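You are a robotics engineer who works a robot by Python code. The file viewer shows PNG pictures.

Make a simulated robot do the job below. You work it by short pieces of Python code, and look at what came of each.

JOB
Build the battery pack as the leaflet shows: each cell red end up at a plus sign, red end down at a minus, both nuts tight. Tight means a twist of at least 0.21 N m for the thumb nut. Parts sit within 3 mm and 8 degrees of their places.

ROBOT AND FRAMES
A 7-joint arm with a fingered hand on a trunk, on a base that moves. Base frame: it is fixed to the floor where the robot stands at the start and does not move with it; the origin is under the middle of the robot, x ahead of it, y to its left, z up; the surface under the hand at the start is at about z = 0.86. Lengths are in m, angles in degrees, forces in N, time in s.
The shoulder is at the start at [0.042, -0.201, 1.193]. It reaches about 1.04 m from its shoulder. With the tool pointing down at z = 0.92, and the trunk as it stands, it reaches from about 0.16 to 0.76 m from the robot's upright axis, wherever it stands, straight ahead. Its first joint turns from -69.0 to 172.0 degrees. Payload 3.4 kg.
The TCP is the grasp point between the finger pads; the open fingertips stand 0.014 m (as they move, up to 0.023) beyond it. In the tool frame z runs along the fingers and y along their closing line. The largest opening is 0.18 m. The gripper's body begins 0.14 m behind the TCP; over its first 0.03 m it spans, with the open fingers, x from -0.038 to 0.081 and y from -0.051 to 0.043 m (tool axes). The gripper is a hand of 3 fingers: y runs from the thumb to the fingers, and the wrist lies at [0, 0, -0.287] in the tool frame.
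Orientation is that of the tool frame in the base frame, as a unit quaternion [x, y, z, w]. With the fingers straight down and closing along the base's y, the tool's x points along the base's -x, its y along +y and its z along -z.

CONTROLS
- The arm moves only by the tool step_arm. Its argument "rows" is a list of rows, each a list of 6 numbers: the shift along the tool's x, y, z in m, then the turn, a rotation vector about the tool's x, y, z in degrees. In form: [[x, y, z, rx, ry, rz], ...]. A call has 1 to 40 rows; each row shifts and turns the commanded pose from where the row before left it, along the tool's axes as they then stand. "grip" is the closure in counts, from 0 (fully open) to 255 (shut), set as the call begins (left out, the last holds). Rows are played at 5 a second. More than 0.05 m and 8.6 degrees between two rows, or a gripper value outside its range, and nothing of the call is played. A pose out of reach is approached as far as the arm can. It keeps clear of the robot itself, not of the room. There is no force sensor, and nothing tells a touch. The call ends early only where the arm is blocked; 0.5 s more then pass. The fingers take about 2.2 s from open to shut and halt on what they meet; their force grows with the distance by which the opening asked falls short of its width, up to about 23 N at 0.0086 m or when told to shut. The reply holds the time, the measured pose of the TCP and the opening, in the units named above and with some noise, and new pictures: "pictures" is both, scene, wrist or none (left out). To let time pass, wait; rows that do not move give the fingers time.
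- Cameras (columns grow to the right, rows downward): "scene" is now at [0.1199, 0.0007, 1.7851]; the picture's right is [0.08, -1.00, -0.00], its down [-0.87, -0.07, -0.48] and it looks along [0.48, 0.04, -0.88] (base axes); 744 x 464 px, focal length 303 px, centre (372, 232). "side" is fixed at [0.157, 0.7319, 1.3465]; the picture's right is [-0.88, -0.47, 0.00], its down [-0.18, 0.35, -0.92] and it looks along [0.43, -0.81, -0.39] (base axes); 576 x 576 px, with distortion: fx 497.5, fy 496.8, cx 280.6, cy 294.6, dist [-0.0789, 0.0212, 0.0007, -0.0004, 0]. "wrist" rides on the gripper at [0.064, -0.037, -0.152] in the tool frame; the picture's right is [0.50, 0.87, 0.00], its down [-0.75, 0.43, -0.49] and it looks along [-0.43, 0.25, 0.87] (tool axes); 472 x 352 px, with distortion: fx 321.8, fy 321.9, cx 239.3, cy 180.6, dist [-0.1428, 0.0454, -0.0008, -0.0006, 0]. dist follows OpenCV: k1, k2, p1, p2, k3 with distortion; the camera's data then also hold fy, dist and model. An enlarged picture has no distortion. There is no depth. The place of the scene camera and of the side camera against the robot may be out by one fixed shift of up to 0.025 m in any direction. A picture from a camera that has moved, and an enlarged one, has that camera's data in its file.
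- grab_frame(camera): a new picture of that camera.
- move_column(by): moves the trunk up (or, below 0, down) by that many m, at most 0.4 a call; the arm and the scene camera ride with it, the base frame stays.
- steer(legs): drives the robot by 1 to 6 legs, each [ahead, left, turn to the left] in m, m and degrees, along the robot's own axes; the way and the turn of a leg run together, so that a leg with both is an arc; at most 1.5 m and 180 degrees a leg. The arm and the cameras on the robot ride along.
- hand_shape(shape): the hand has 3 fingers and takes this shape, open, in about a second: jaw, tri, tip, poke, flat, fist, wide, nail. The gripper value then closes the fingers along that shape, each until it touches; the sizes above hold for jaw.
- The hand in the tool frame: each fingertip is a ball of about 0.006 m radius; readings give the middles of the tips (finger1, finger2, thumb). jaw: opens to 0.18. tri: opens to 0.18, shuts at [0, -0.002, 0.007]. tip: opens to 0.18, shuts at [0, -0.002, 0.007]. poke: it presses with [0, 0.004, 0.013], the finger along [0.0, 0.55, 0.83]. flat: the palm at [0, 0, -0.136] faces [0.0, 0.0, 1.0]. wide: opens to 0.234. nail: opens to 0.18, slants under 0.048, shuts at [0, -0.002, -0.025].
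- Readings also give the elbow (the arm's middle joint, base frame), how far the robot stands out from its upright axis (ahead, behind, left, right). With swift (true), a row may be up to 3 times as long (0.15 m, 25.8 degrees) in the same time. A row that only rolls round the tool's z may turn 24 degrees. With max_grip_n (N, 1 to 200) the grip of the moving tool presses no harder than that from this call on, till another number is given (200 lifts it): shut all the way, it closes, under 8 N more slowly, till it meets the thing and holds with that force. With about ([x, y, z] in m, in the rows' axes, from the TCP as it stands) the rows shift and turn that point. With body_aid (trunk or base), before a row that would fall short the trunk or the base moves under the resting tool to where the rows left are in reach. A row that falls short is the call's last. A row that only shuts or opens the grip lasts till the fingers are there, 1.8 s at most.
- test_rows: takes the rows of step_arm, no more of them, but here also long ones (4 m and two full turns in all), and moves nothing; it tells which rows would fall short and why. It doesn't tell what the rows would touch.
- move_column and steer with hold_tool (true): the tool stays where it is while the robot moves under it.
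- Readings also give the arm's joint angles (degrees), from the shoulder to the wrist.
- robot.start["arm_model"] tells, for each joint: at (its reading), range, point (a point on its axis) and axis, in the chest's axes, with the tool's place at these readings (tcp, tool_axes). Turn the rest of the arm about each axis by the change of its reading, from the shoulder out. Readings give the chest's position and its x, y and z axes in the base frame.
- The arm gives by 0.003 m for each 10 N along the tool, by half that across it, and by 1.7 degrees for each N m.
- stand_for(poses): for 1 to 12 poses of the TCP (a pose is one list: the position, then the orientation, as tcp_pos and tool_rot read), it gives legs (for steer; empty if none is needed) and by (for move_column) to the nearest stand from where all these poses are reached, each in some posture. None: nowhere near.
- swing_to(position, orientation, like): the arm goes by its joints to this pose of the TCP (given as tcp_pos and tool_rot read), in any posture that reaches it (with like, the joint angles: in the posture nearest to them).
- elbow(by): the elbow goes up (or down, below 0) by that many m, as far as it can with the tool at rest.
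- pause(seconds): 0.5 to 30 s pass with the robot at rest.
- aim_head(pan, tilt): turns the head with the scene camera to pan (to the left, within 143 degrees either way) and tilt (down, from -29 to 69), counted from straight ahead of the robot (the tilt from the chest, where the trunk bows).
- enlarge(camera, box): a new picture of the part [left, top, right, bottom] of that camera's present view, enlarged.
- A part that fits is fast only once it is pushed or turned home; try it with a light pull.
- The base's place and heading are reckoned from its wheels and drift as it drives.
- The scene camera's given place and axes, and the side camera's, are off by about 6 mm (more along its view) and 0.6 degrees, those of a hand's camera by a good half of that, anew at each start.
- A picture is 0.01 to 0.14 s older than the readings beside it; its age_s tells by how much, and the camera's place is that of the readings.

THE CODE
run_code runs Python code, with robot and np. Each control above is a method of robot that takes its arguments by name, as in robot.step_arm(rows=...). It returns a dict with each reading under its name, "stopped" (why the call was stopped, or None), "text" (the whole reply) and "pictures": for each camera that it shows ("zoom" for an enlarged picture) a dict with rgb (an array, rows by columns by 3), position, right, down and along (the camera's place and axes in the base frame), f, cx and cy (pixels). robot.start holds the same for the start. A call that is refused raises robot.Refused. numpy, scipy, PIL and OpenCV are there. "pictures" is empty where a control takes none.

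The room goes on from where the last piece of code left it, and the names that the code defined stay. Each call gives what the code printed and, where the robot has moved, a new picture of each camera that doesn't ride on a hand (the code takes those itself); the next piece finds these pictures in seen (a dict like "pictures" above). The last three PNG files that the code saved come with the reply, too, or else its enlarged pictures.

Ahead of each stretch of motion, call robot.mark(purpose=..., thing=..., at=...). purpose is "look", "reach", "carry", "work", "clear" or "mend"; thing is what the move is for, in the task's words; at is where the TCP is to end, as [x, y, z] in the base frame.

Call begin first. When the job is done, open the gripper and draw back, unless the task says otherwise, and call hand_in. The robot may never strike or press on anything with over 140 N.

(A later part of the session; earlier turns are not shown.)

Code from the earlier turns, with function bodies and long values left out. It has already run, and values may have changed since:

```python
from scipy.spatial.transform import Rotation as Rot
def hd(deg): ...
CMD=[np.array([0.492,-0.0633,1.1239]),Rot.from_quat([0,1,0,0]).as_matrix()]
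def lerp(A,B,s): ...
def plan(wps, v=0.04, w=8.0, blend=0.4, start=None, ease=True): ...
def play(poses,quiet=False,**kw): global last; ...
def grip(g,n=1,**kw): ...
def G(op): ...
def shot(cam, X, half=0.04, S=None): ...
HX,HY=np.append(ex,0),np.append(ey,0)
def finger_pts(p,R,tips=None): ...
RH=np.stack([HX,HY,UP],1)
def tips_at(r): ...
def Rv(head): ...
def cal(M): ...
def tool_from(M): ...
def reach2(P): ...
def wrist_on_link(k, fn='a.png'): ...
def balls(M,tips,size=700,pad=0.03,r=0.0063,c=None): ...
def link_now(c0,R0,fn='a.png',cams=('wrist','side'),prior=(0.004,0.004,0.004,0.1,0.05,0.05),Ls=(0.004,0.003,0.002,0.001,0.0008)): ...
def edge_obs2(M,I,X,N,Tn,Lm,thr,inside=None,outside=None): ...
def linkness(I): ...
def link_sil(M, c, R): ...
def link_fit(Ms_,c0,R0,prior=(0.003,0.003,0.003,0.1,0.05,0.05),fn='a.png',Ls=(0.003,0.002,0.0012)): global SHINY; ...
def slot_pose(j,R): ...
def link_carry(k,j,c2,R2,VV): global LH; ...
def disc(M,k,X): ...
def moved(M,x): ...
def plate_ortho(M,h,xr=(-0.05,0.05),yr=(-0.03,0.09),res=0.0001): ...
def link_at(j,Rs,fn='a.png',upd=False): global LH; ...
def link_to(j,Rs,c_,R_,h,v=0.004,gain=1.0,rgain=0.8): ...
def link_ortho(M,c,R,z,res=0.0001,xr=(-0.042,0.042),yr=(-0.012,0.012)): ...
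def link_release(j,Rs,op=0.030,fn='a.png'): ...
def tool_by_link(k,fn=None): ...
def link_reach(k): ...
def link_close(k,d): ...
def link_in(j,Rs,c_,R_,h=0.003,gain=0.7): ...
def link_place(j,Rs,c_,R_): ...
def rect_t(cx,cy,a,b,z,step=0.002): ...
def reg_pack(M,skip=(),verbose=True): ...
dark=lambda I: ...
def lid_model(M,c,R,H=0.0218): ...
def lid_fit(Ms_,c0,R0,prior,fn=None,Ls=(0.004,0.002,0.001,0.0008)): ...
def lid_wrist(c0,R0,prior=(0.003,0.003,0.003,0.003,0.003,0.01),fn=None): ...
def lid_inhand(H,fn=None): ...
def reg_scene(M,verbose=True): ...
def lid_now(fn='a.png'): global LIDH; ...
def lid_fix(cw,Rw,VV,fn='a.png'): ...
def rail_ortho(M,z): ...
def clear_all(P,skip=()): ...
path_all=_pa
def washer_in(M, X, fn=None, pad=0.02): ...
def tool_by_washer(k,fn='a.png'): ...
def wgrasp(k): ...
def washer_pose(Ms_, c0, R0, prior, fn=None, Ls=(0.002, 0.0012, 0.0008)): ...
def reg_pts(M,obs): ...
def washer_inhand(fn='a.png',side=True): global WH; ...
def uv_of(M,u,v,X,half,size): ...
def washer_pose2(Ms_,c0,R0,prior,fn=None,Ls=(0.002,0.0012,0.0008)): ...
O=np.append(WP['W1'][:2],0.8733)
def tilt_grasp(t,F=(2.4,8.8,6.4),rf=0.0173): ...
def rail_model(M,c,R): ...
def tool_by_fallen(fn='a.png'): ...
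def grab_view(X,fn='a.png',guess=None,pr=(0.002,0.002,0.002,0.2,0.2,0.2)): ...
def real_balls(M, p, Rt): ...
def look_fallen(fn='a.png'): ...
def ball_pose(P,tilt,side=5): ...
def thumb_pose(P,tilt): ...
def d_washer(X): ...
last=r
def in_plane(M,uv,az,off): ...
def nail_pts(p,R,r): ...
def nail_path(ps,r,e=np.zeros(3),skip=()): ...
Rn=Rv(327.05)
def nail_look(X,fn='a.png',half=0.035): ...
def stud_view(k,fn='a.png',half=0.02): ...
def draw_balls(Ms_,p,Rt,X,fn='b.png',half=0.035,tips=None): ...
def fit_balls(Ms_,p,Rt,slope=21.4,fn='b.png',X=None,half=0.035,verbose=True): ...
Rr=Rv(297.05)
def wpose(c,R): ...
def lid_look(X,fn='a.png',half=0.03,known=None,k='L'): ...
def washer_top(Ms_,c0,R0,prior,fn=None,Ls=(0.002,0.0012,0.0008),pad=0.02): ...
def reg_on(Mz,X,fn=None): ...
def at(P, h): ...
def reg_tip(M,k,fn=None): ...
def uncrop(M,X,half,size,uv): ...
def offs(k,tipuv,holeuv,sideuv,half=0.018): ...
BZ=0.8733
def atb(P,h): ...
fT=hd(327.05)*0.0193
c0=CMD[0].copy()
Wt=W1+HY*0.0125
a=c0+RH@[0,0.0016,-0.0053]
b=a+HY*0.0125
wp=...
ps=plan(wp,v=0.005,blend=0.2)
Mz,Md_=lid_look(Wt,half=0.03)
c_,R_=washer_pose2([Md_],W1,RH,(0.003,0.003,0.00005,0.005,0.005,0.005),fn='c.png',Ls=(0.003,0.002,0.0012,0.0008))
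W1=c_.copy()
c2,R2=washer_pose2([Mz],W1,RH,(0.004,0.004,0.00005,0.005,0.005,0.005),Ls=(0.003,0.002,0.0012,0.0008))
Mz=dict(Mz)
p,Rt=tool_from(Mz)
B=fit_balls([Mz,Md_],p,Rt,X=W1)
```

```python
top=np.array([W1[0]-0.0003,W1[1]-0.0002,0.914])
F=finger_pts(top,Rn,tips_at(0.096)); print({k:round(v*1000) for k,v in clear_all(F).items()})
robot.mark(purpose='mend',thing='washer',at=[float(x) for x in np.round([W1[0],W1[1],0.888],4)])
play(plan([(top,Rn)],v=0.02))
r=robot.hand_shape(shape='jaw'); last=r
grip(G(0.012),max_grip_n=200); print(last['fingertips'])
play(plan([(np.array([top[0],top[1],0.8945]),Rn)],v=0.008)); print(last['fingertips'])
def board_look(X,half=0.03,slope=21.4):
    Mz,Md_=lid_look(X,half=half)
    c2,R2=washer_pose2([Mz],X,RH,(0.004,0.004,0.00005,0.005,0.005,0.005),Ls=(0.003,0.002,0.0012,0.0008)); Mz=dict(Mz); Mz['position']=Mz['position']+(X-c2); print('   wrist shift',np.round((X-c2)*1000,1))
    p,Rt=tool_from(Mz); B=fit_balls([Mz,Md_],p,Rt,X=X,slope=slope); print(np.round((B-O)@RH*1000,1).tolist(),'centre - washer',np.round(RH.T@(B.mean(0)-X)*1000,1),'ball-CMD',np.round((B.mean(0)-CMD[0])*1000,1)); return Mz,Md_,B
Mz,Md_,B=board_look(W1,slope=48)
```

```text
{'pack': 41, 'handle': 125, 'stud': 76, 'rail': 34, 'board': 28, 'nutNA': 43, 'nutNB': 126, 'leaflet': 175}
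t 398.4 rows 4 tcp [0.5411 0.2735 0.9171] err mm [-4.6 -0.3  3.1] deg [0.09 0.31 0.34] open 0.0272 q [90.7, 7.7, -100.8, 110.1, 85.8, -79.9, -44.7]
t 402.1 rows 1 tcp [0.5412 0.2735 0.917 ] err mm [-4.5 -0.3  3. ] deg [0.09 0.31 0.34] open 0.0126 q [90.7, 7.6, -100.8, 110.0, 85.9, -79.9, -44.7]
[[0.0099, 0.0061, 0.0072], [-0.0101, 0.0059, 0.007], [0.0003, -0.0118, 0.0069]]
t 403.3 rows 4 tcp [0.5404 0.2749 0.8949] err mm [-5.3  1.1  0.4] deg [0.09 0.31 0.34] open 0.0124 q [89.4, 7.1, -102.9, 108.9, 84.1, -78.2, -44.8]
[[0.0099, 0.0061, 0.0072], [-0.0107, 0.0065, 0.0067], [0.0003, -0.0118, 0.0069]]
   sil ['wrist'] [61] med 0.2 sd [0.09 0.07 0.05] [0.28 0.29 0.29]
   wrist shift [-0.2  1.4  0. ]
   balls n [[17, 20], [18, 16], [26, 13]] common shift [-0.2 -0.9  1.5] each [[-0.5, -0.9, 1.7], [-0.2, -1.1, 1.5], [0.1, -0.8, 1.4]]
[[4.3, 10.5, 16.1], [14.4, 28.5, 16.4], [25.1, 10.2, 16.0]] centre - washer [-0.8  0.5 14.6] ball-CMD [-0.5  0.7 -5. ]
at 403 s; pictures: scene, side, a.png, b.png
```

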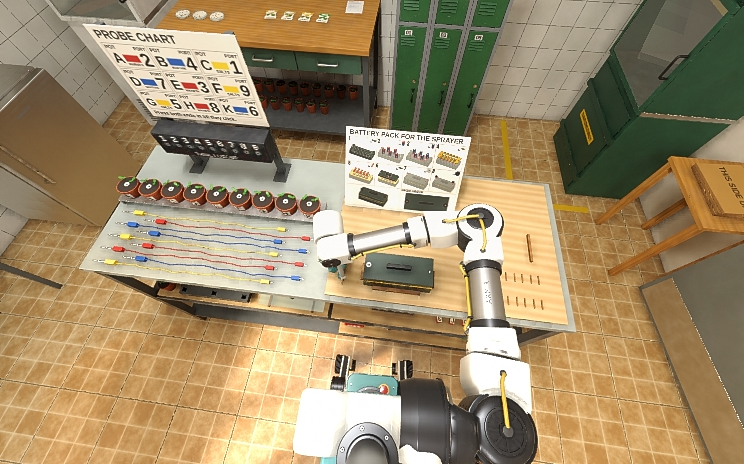

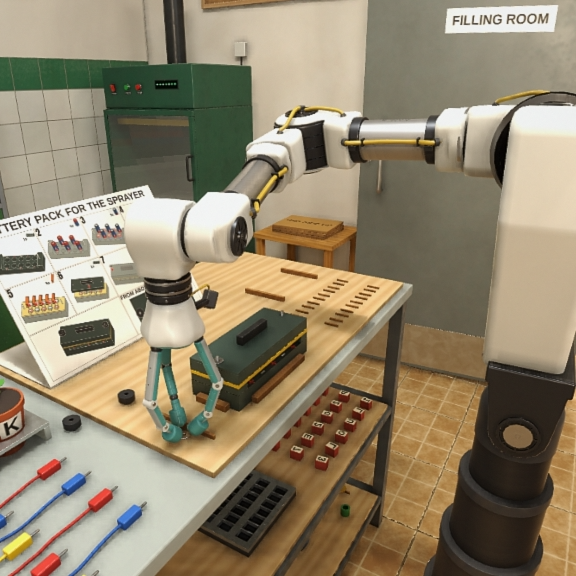

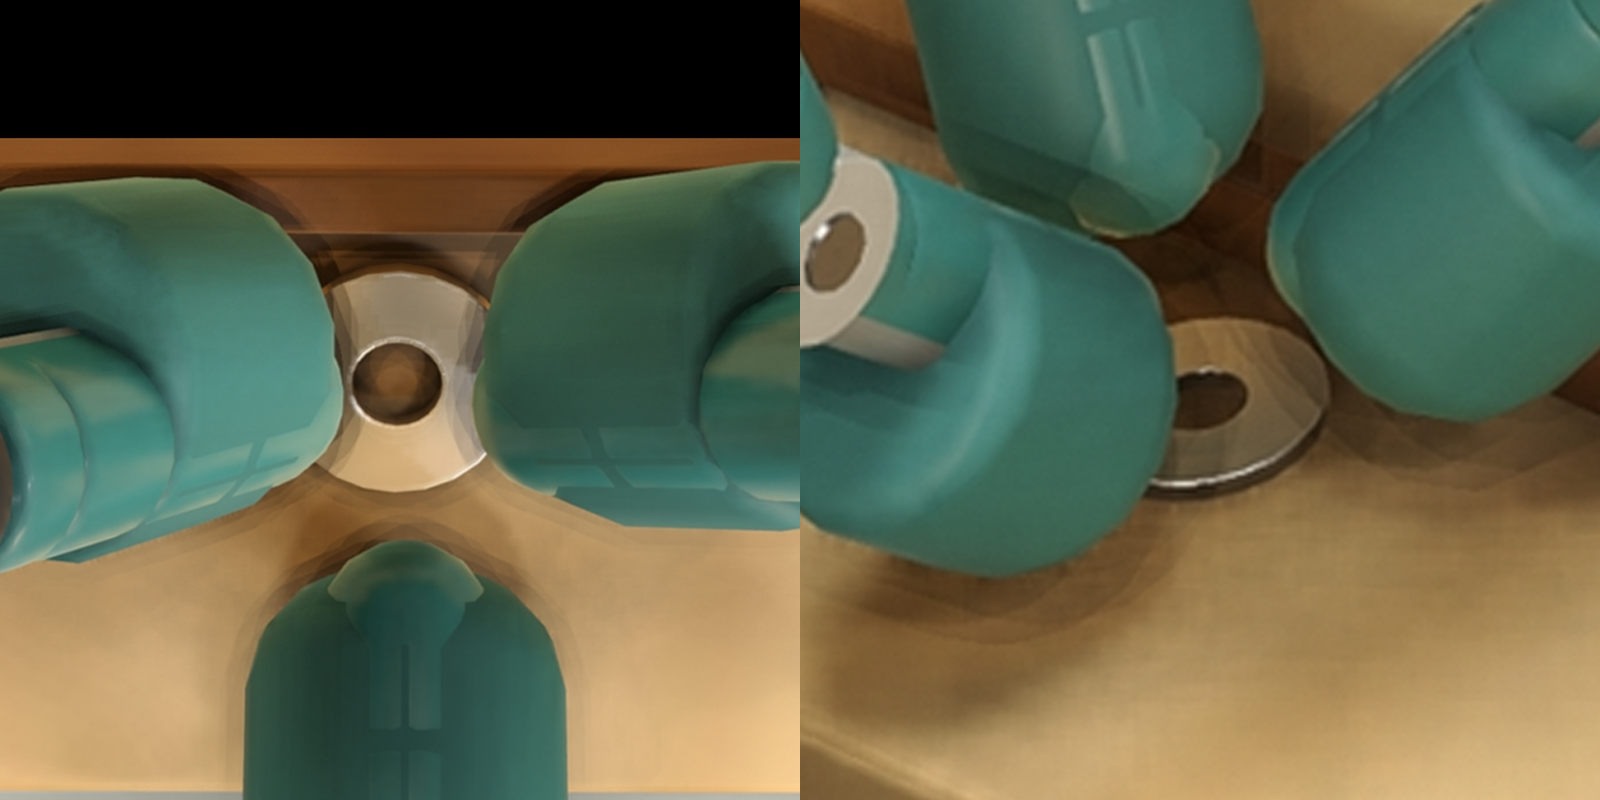

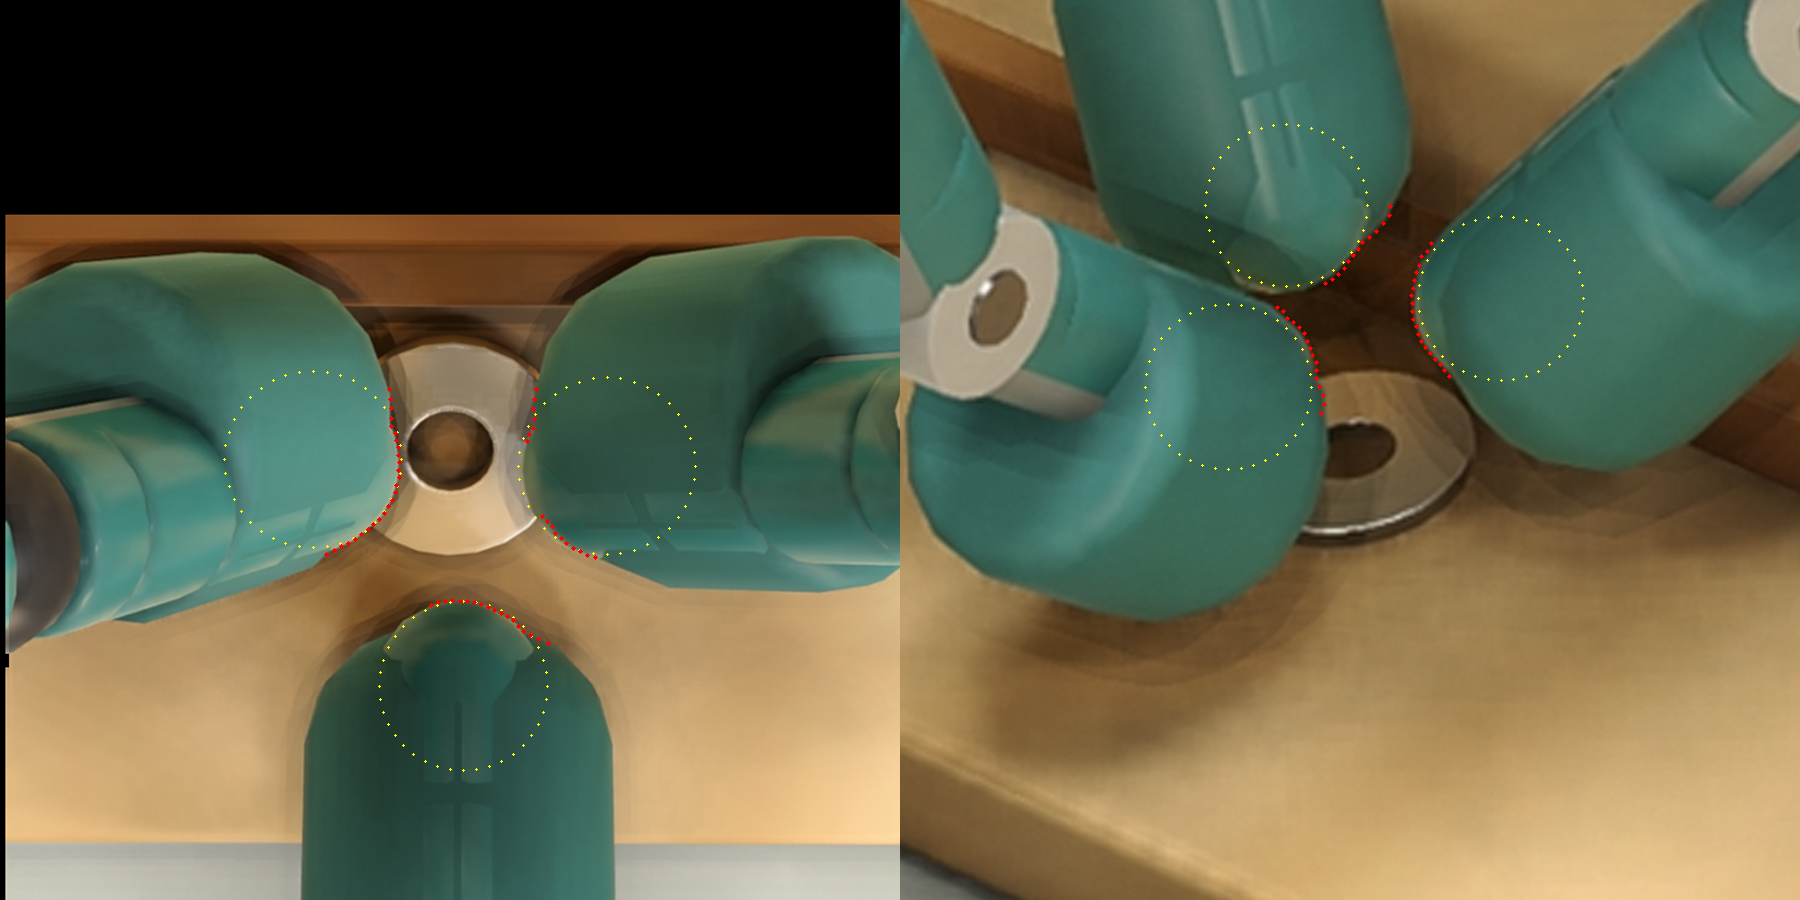

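```python
c0=CMD[0].copy(); a=c0+RH@[0.0005,-0.0002,-0.0100]
wp=[(a,Rn,0.004),(a+HY*0.013,Rn,0.004)]
ps=plan(wp,v=0.004,blend=0.1); print([np.round(RH.T@(q-c0)*1000,1).tolist() for q,R in ps])
robot.mark(purpose='mend',thing='washer',at=[float(x) for x in np.round(ps[-1][0],4)])
play(ps); print(last['fingertips'])
Wt=W1+HY*0.0125; Mz,Md_=lid_look(Wt,half=0.03); p,Rt=tool_from(Mz); B=fit_balls([Mz,Md_],p,Rt,X=Wt,slope=48); print(np.round((B-O)@RH*1000,1).tolist(),'ball-CMD',np.round((B.mean(0)-CMD[0])*1000,1))
```

```text
[[0.1, -0.0, -1.9], [0.3, -0.1, -5.6], [0.5, -0.1, -9.4], [0.5, 3.4, -10.0], [0.5, 7.2, -10.0], [0.5, 10.9, -10.0], [0.5, 12.8, -10.0]]
t 405.1 rows 7 tcp [0.5451 0.2857 0.8875] err mm [-1.8 -0.9  3. ] deg [-0.11  0.2   0.34] open 0.0133 q [88.4, 5.1, -103.2, 106.3, 83.6, -77.9, -45.2]
[[0.0113, 0.0056, 0.0074], [-0.0107, 0.0065, 0.0067], [0.0004, -0.0132, 0.0066]]
   balls n [[19, 20], [14, 17], [26, 12]] common shift [-0.9  0.2  0.8] each [[-0.8, 0.8, 1.2], [-0.9, -0.4, 0.6], [-0.8, 0.3, 0.5]]
[[6.5, 22.3, 7.1], [16.5, 40.7, 7.2], [28.2, 22.0, 7.1]] ball-CMD [ 1.4 -0.2 -4.1]
at 405 s; pictures: scene, side, a.png, b.png
```

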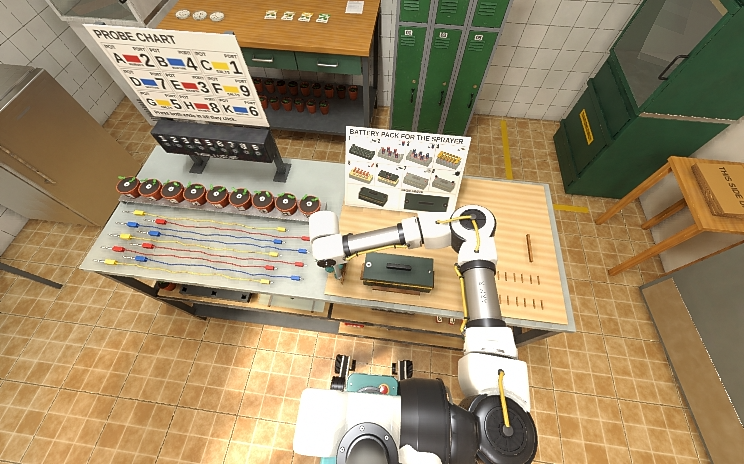

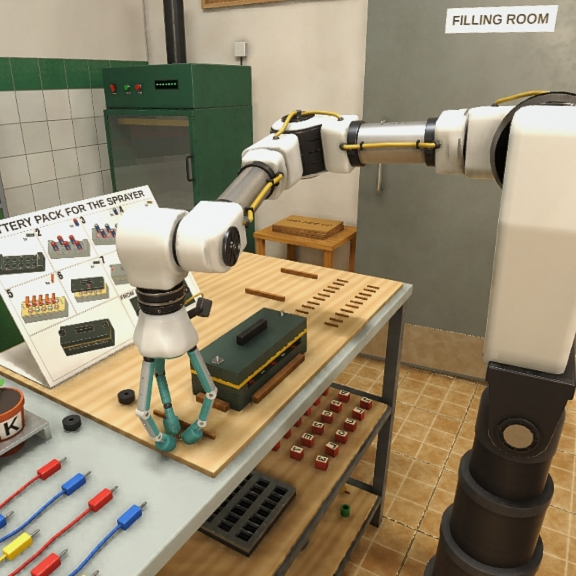

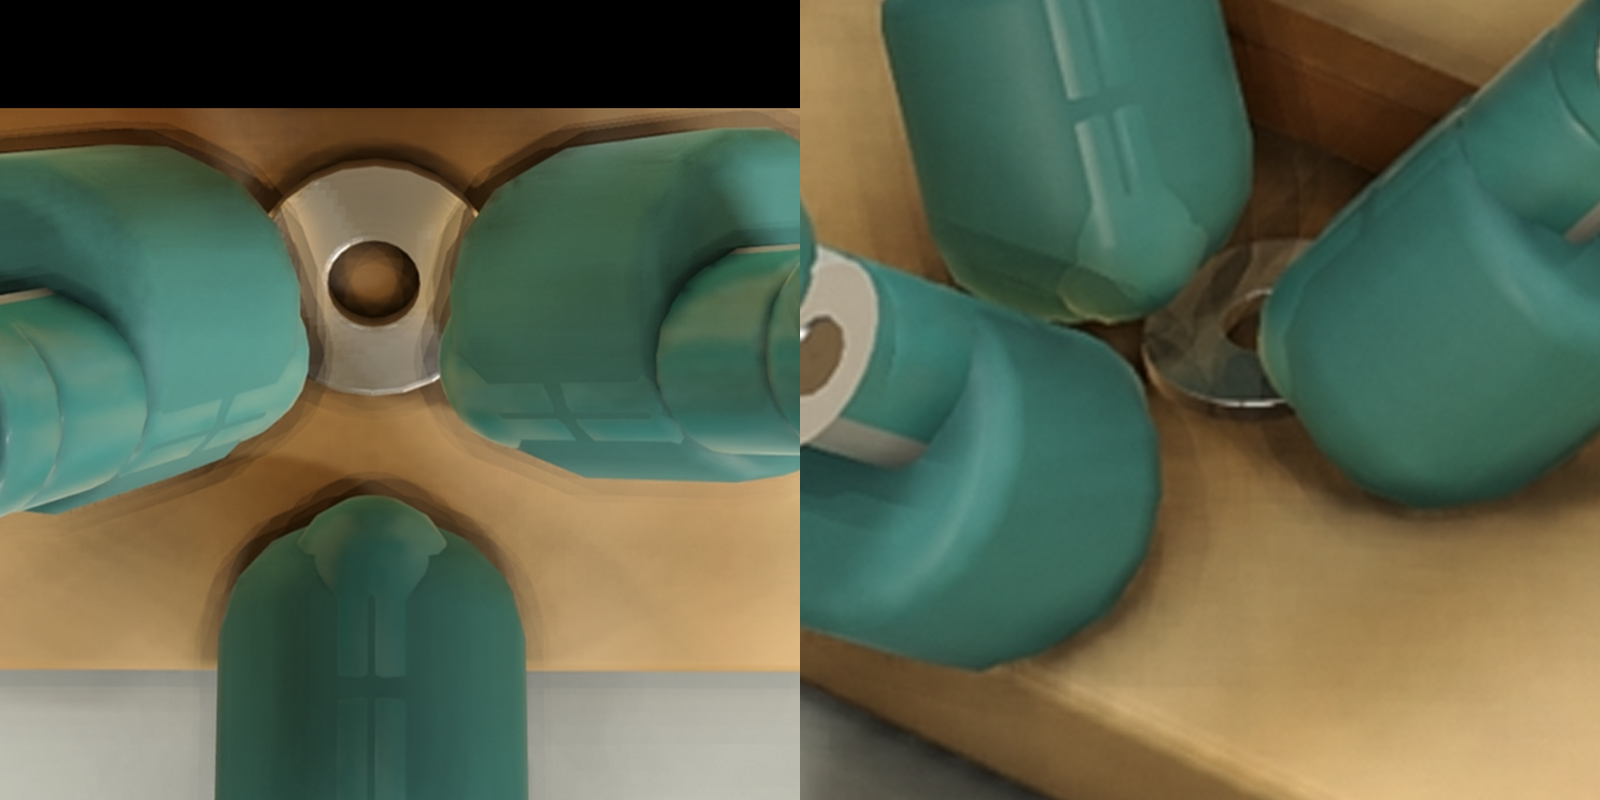

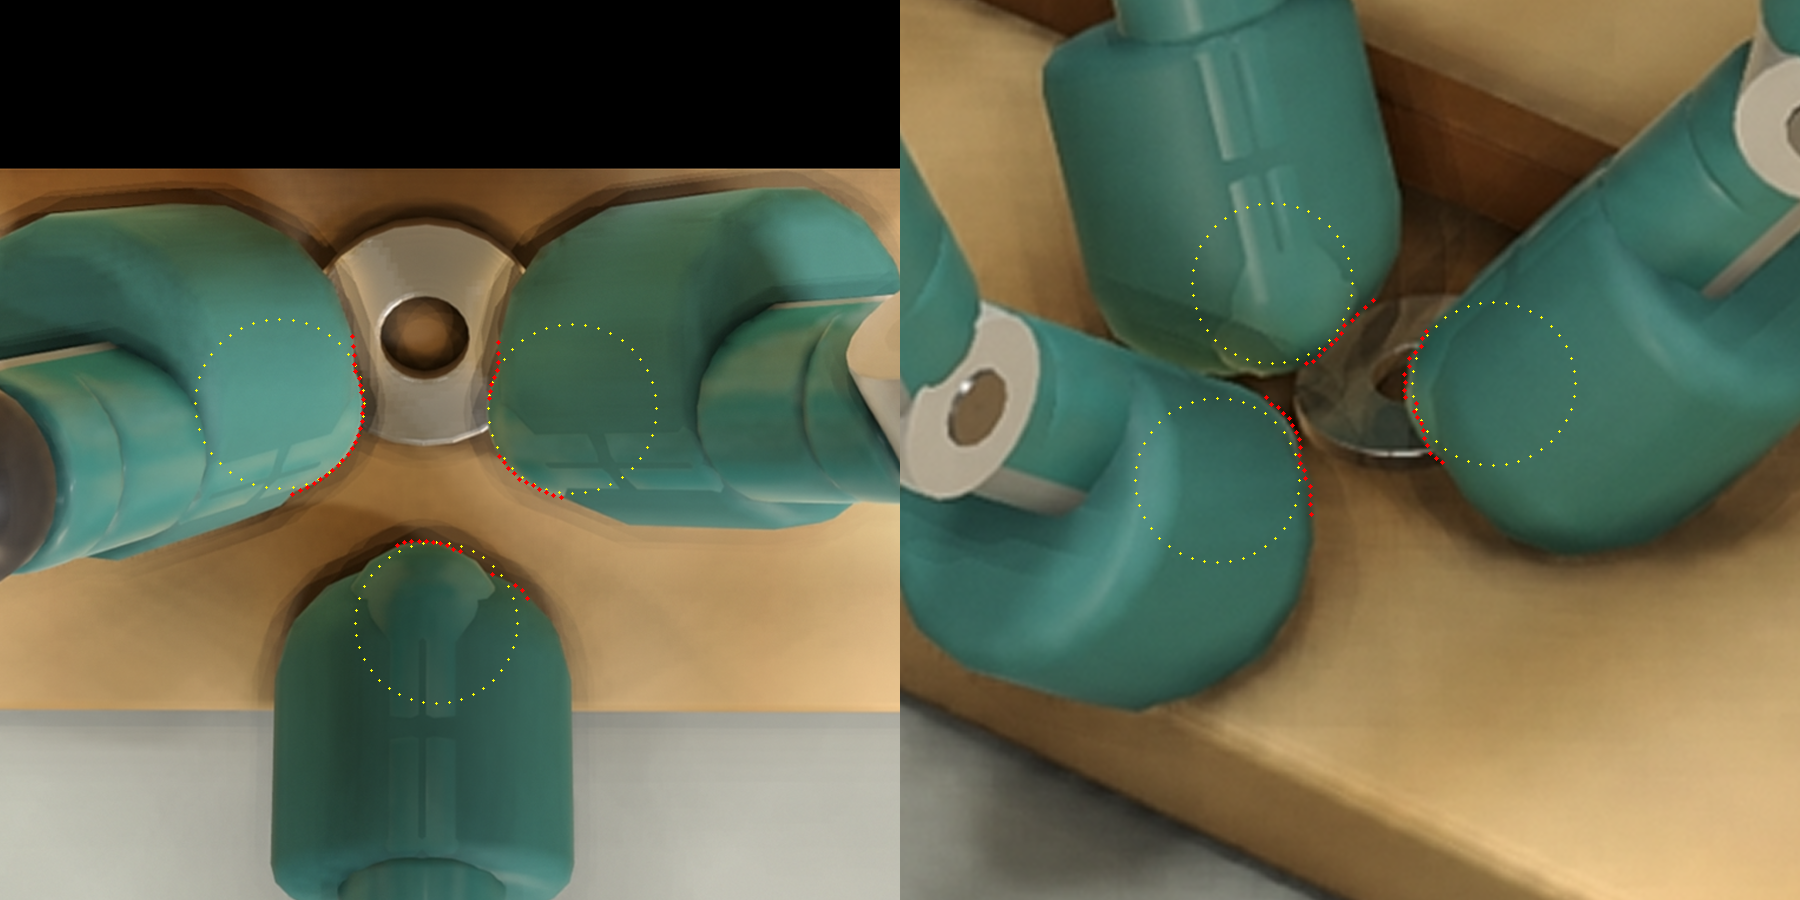

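```python
c_,R_=washer_pose2([Md_],O+RH@[0.0174,0.0205,0.0016],RH,(0.003,0.003,0.00005,0.005,0.005,0.005),fn='c.png',Ls=(0.002,0.0012,0.0008)); print(np.round(RH.T@(c_-O)*1000,2))
c2,R2=washer_pose2([Mz],O+RH@[0.0174,0.0205,0.0016],RH,(0.003,0.003,0.00005,0.005,0.005,0.005),Ls=(0.002,0.0012,0.0008)); print(np.round(RH.T@(c2-O)*1000,2))
Rl=Rot.from_rotvec(HX*np.radians(10)).as_matrix()@Rn; print(RH.T@Rl[:,2])
mid=(hd(30)+hd(270))/2*0.0105+[0,0,0.007]   # between finger 1 and the thumb
E_=np.array([1.0,0.0,2.0])
def pair(P,R): return (O+RH@(np.array(P,float)-E_)/1000-R@mid,R)
xw,yw=(RH.T@(c_-O)*1000)[:2]
wp=[pair([xw,22,12.5],lerp((c_,Rn),(c_,Rl),0.3)[1])+(0.004,),pair([xw,yw-10.8,12.0],Rl)+(0.006,),pair([xw,yw-10.8,5.2],Rl)+(0.0035,),pair([xw,28-9.3,5.2],Rl)+(0.003,)]
ps=plan(wp,v=0.004,w=5,blend=0.15)
for q,R in ps: print(np.round([RH.T@(q+R@t-O)*1000+E_ for t in np.array(tips_at(0.0105))],1).tolist())
print(path_all(ps,0.0105,RH@E_/1000))
```

```text
sil ['side'] [34] med 0.18 sd [0.17 0.11 0.05] [0.28 0.28 0.29]
[16.98 19.35  1.6 ]
   sil ['wrist'] [60] med 0.26 sd [0.09 0.08 0.05] [0.28 0.29 0.29]
[17.43 18.97  1.6 ]
[ 0.      0.1736 -0.9848]
[[7.6, 22.9, 7.9], [16.7, 38.7, 8.1], [25.8, 22.9, 7.9]]
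[[7.8, 22.2, 11.3], [16.9, 38.0, 12.0], [26.0, 22.2, 11.3]]
[[7.9, 18.4, 12.4], [17.0, 34.0, 13.7], [26.1, 18.4, 12.4]]
[[7.9, 13.2, 12.2], [17.0, 28.8, 14.2], [26.1, 13.2, 12.2]]
[[7.9, 8.7, 11.4], [17.0, 24.2, 14.2], [26.1, 8.7, 11.4]]
[[7.9, 8.5, 8.2], [17.0, 24.1, 11.0], [26.1, 8.5, 8.2]]
[[7.9, 9.1, 5.4], [17.0, 24.6, 8.1], [26.1, 9.1, 5.4]]
[[7.9, 11.9, 5.2], [17.0, 27.4, 7.9], [26.1, 11.9, 5.2]]
[[7.9, 14.6, 5.2], [17.0, 30.1, 7.9], [26.1, 14.6, 5.2]]
[[7.9, 17.3, 5.2], [17.0, 32.8, 7.9], [26.1, 17.3, 5.2]]
[[7.9, 18.7, 5.2], [17.0, 34.2, 7.9], [26.1, 18.7, 5.2]]
{'rail': -2.5, 'board': -1.0}
at 405 s; pictures: c.png
```

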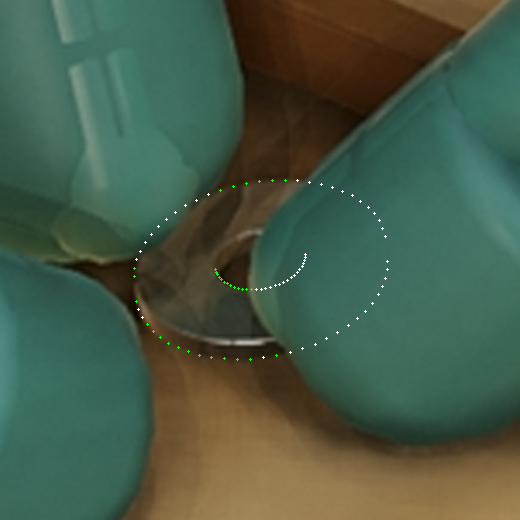

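```python
Rl=Rot.from_rotvec(HX*np.radians(8.5)).as_matrix()@Rn
wp=[pair([xw,21,12.0],lerp((c_,Rn),(c_,Rl),0.3)[1])+(0.004,),pair([xw,9.3,11.5],Rl)+(0.006,),pair([xw,10.8,5.0],Rl)+(0.003,),pair([xw,19.5,5.0],Rl)+(0.0025,)]
ps=plan(wp,v=0.004,w=5,blend=0.12)
for q,R in ps: print(np.round([RH.T@(q+R@t-O)*1000+E_ for t in np.array(tips_at(0.0105))],1).tolist(), round(clear_all(finger_pts(q+RH@E_/1000,R,tips_at(0.0105)))['rail']*1000,1))
robot.mark(purpose='mend',thing='washer',at=[float(x) for x in np.round(ps[-1][0],4)])
play(ps,grip=G(0.0085)); print(last['fingertips'])
Wt=O+RH@[xw/1000,0.028,0.0016]; Mz,Md_=lid_look(Wt,half=0.03)
```

```text
[[7.6, 22.6, 7.8], [16.7, 38.4, 8.0], [25.8, 22.6, 7.8]] 11.7
[[7.8, 21.4, 11.1], [16.9, 37.1, 11.7], [26.0, 21.4, 11.1]] 11.9
[[7.9, 17.1, 11.8], [17.0, 32.8, 13.1], [26.1, 17.1, 11.8]] 8.3
[[7.9, 11.9, 11.6], [17.0, 27.6, 13.6], [26.1, 11.9, 11.6]] 3.6
[[7.9, 9.7, 9.9], [17.0, 25.2, 12.2], [26.1, 9.7, 9.9]] 0.7
[[7.9, 10.3, 7.2], [17.0, 25.9, 9.5], [26.1, 10.3, 7.2]] -0.2
[[7.9, 11.5, 5.0], [17.0, 27.0, 7.4], [26.1, 11.5, 5.0]] -0.4
[[7.9, 13.8, 5.0], [17.0, 29.3, 7.3], [26.1, 13.8, 5.0]] 1.3
[[7.9, 16.1, 5.0], [17.0, 31.6, 7.3], [26.1, 16.1, 5.0]] 3.3
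[[7.9, 18.4, 5.0], [17.0, 33.9, 7.3], [26.1, 18.4, 5.0]] 5.1
[[7.9, 19.5, 5.0], [17.0, 35.1, 7.3], [26.1, 19.5, 5.0]] 6.1
t 407.9 rows 11 tcp [0.5423 0.2799 0.8857] err mm [-4.7 -1.8  1.7] deg [0.39 0.41 0.38] open 0.0101 q [86.1, 12.5, -102.2, 112.6, 78.3, -71.3, -45.4]
[[0.0024, 0.01, 0.0052], [-0.0008, 0.0004, 0.0031], [0.0, -0.0107, 0.0051]]
at 408 s; pictures: scene, side, a.png
```

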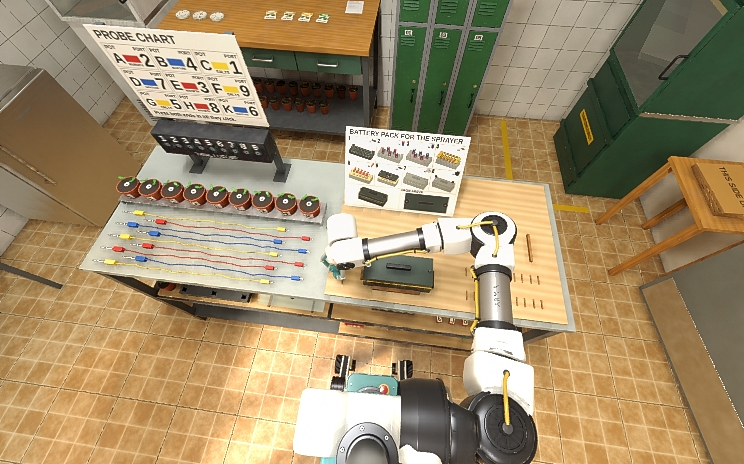

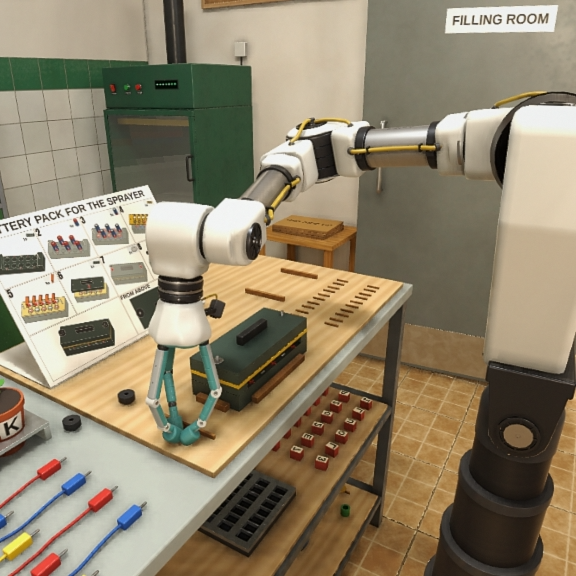

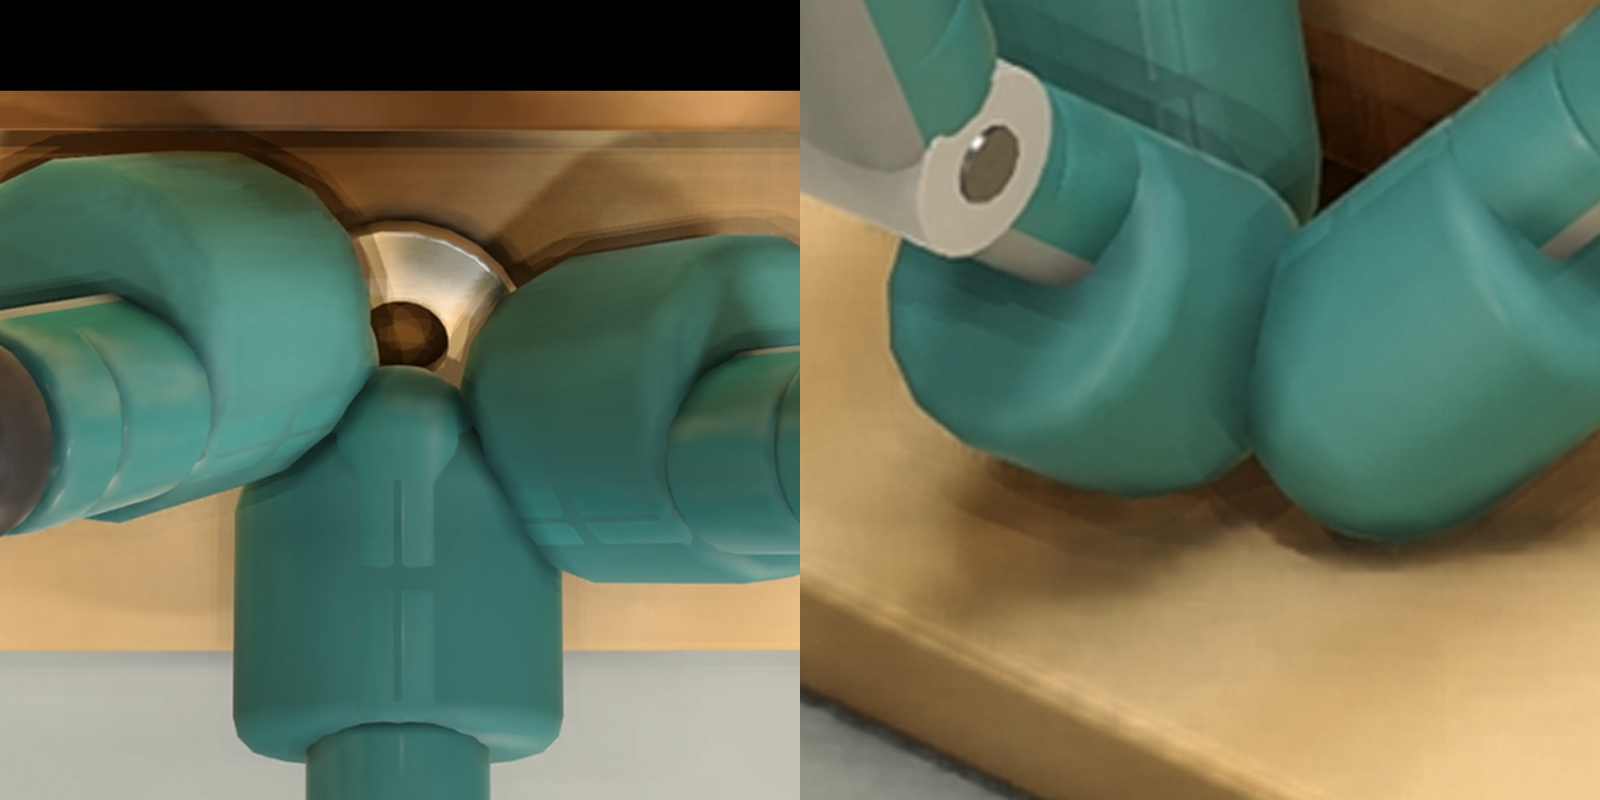

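```python
c0=CMD[0].copy(); top=O+RH@[xw/1000,0.0245,0.914-0.8733]
ps=plan([(c0+[0,0,0.006],Rl,0.002),(top,Rn,0.012)],v=0.01,blend=0.3)
play(ps,grip=G(0.016)); print(last['fingertips'])
Wt=O+RH@[xw/1000,0.024,0.0016]; Mz,Md_=lid_look(Wt,half=0.03)
c_,R_=washer_pose2([Md_],Wt,RH,(0.004,0.004,0.00005,0.005,0.005,0.005),fn='c.png',Ls=(0.004,0.003,0.002,0.0012,0.0008)); print(np.round(RH.T@(c_-O)*1000,2))
```

```text
t 410.1 rows 7 tcp [0.5442 0.2823 0.9136] err mm [-3.8 -0.2 -0.4] deg [0.29 0.42 0.18] open 0.0147 q [90.5, 6.3, -101.3, 108.0, 86.1, -79.2, -45.2]
[[0.0119, 0.0073, 0.0078], [-0.0123, 0.0069, 0.0063], [0.0, -0.0139, 0.0077]]
   sil ['side'] [57] med 0.43 sd [0.13 0.11 0.05] [0.28 0.28 0.29]
[15.71 26.49  1.6 ]
at 410 s; pictures: scene, side, a.png, c.png
```

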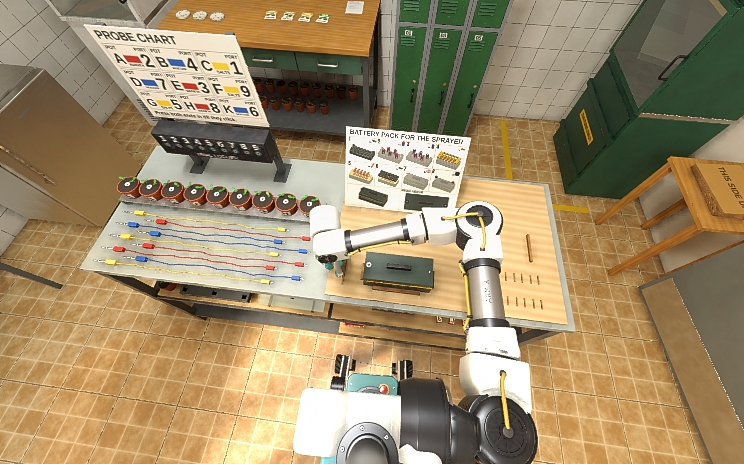

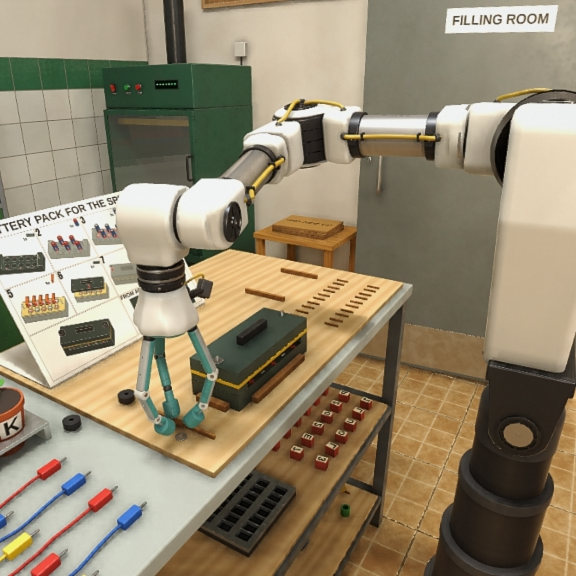

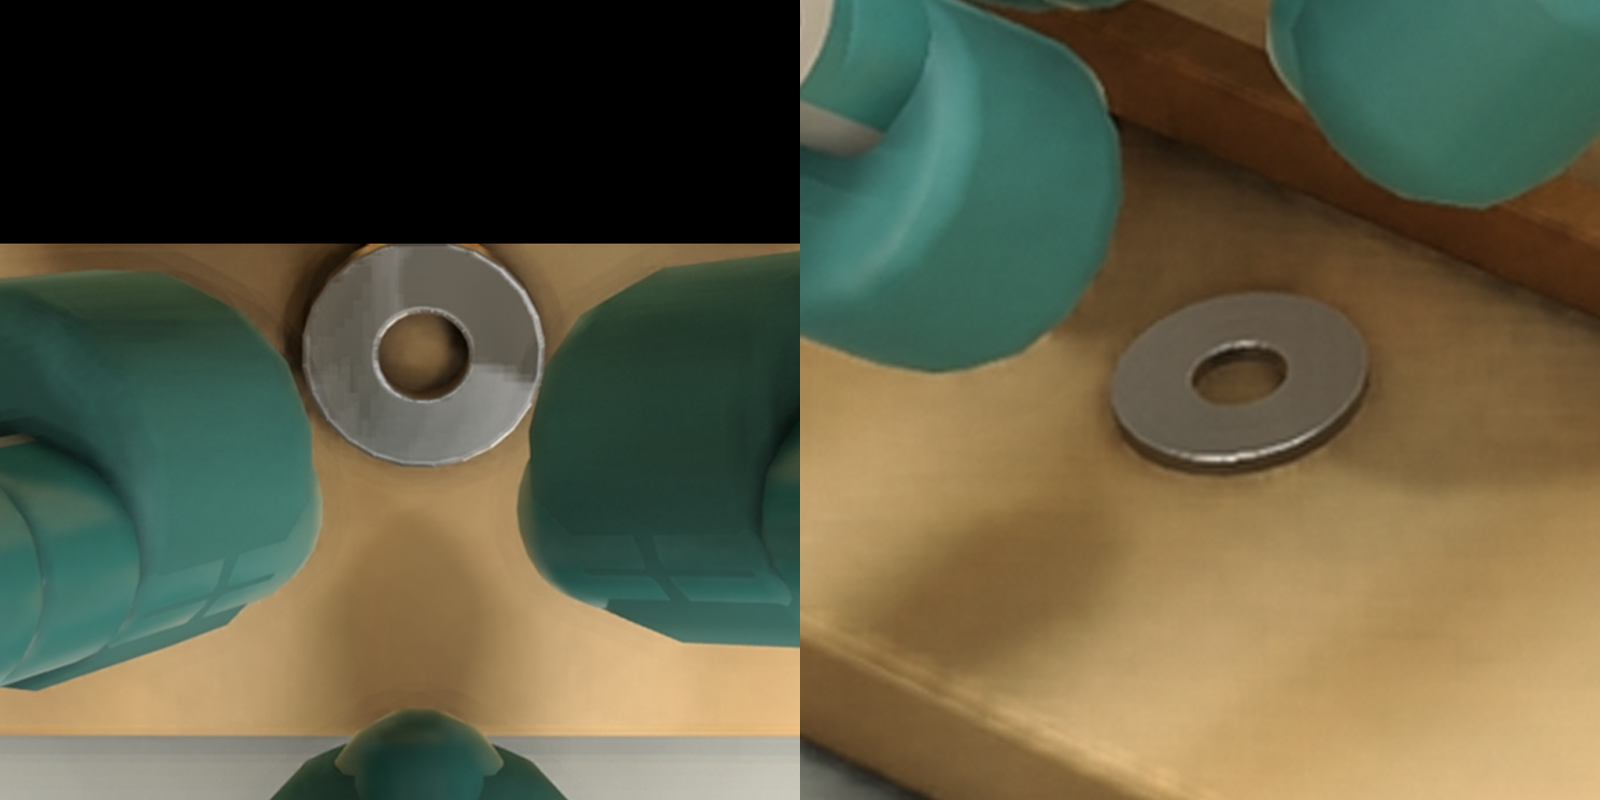

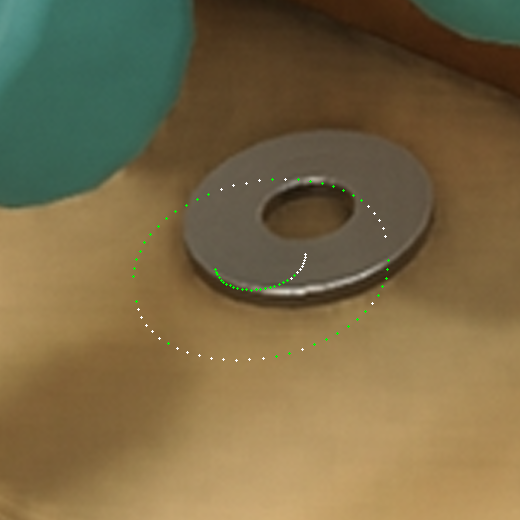

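```python
c_,R_=washer_pose2([Md_],O+RH@[0.0163,0.020,0.0016],RH,(0.004,0.004,0.00005,0.005,0.005,0.005),fn='c.png',Ls=(0.002,0.0012,0.0008)); print(np.round(RH.T@(c_-O)*1000,2)); W1=c_.copy()
ctr=W1+HY*0.0013; pre=np.array([ctr[0],ctr[1],BZ+0.012])-[0.0003,0.0006,0.0272]
robot.mark(purpose='reach',thing='washer',at=[float(x) for x in np.round(pre-[0,0,0.007],4)])
r=robot.hand_shape(shape='nail'); last=r
grip(G(0.0215),max_grip_n=200); print(last['fingertips'])
play(plan([(pre,Rn)],v=0.013)); print(last['fingertips'])
Mz,Md_,B=board_look(W1)
```

```text
sil ['side'] [90] med 0.17 sd [0.08 0.08 0.05] [0.26 0.26 0.29]
[16.46 20.54  1.6 ]
t 413.6 rows 1 tcp [0.5442 0.2819 0.9138] err mm [-3.8 -0.6 -0.2] deg [0.29 0.42 0.18] open 0.0219 q [90.5, 6.3, -101.2, 108.0, 86.1, -79.2, -45.2]
[[0.0138, 0.0082, -0.0248], [-0.0125, 0.0077, -0.0263], [0.0001, -0.0173, -0.0259]]
t 415.2 rows 6 tcp [0.5435 0.2794 0.8588] err mm [-3.6  0.1  0.7] deg [0.24 0.52 0.18] open 0.0212 q [85.8, 5.8, -105.3, 105.9, 80.7, -76.2, -45.5]
[[0.0152, 0.0077, -0.0256], [-0.0149, 0.0091, -0.0252], [-0.0001, -0.017, -0.0247]]
   sil ['wrist'] [87] med 0.3 sd [0.07 0.08 0.05] [0.28 0.28 0.29]
   wrist shift [-0.   0.8  0. ]
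   balls n [[17, 21], [0, 20], [26, 0]] common shift [-0.1  0.3  0.4] each [[-0.3, 0.8, 0.0], [0.1, 0.1, 0.8], [-0.2, 0.2, 0.3]]
[[2.0, 13.3, 12.2], [16.1, 39.5, 12.5], [31.1, 13.7, 11.3]] centre - washer [-0.   1.6 10.4] ball-CMD [ 0.3  0.9 27.2]
at 415 s; pictures: scene, side, c.png, a.png, b.png
```

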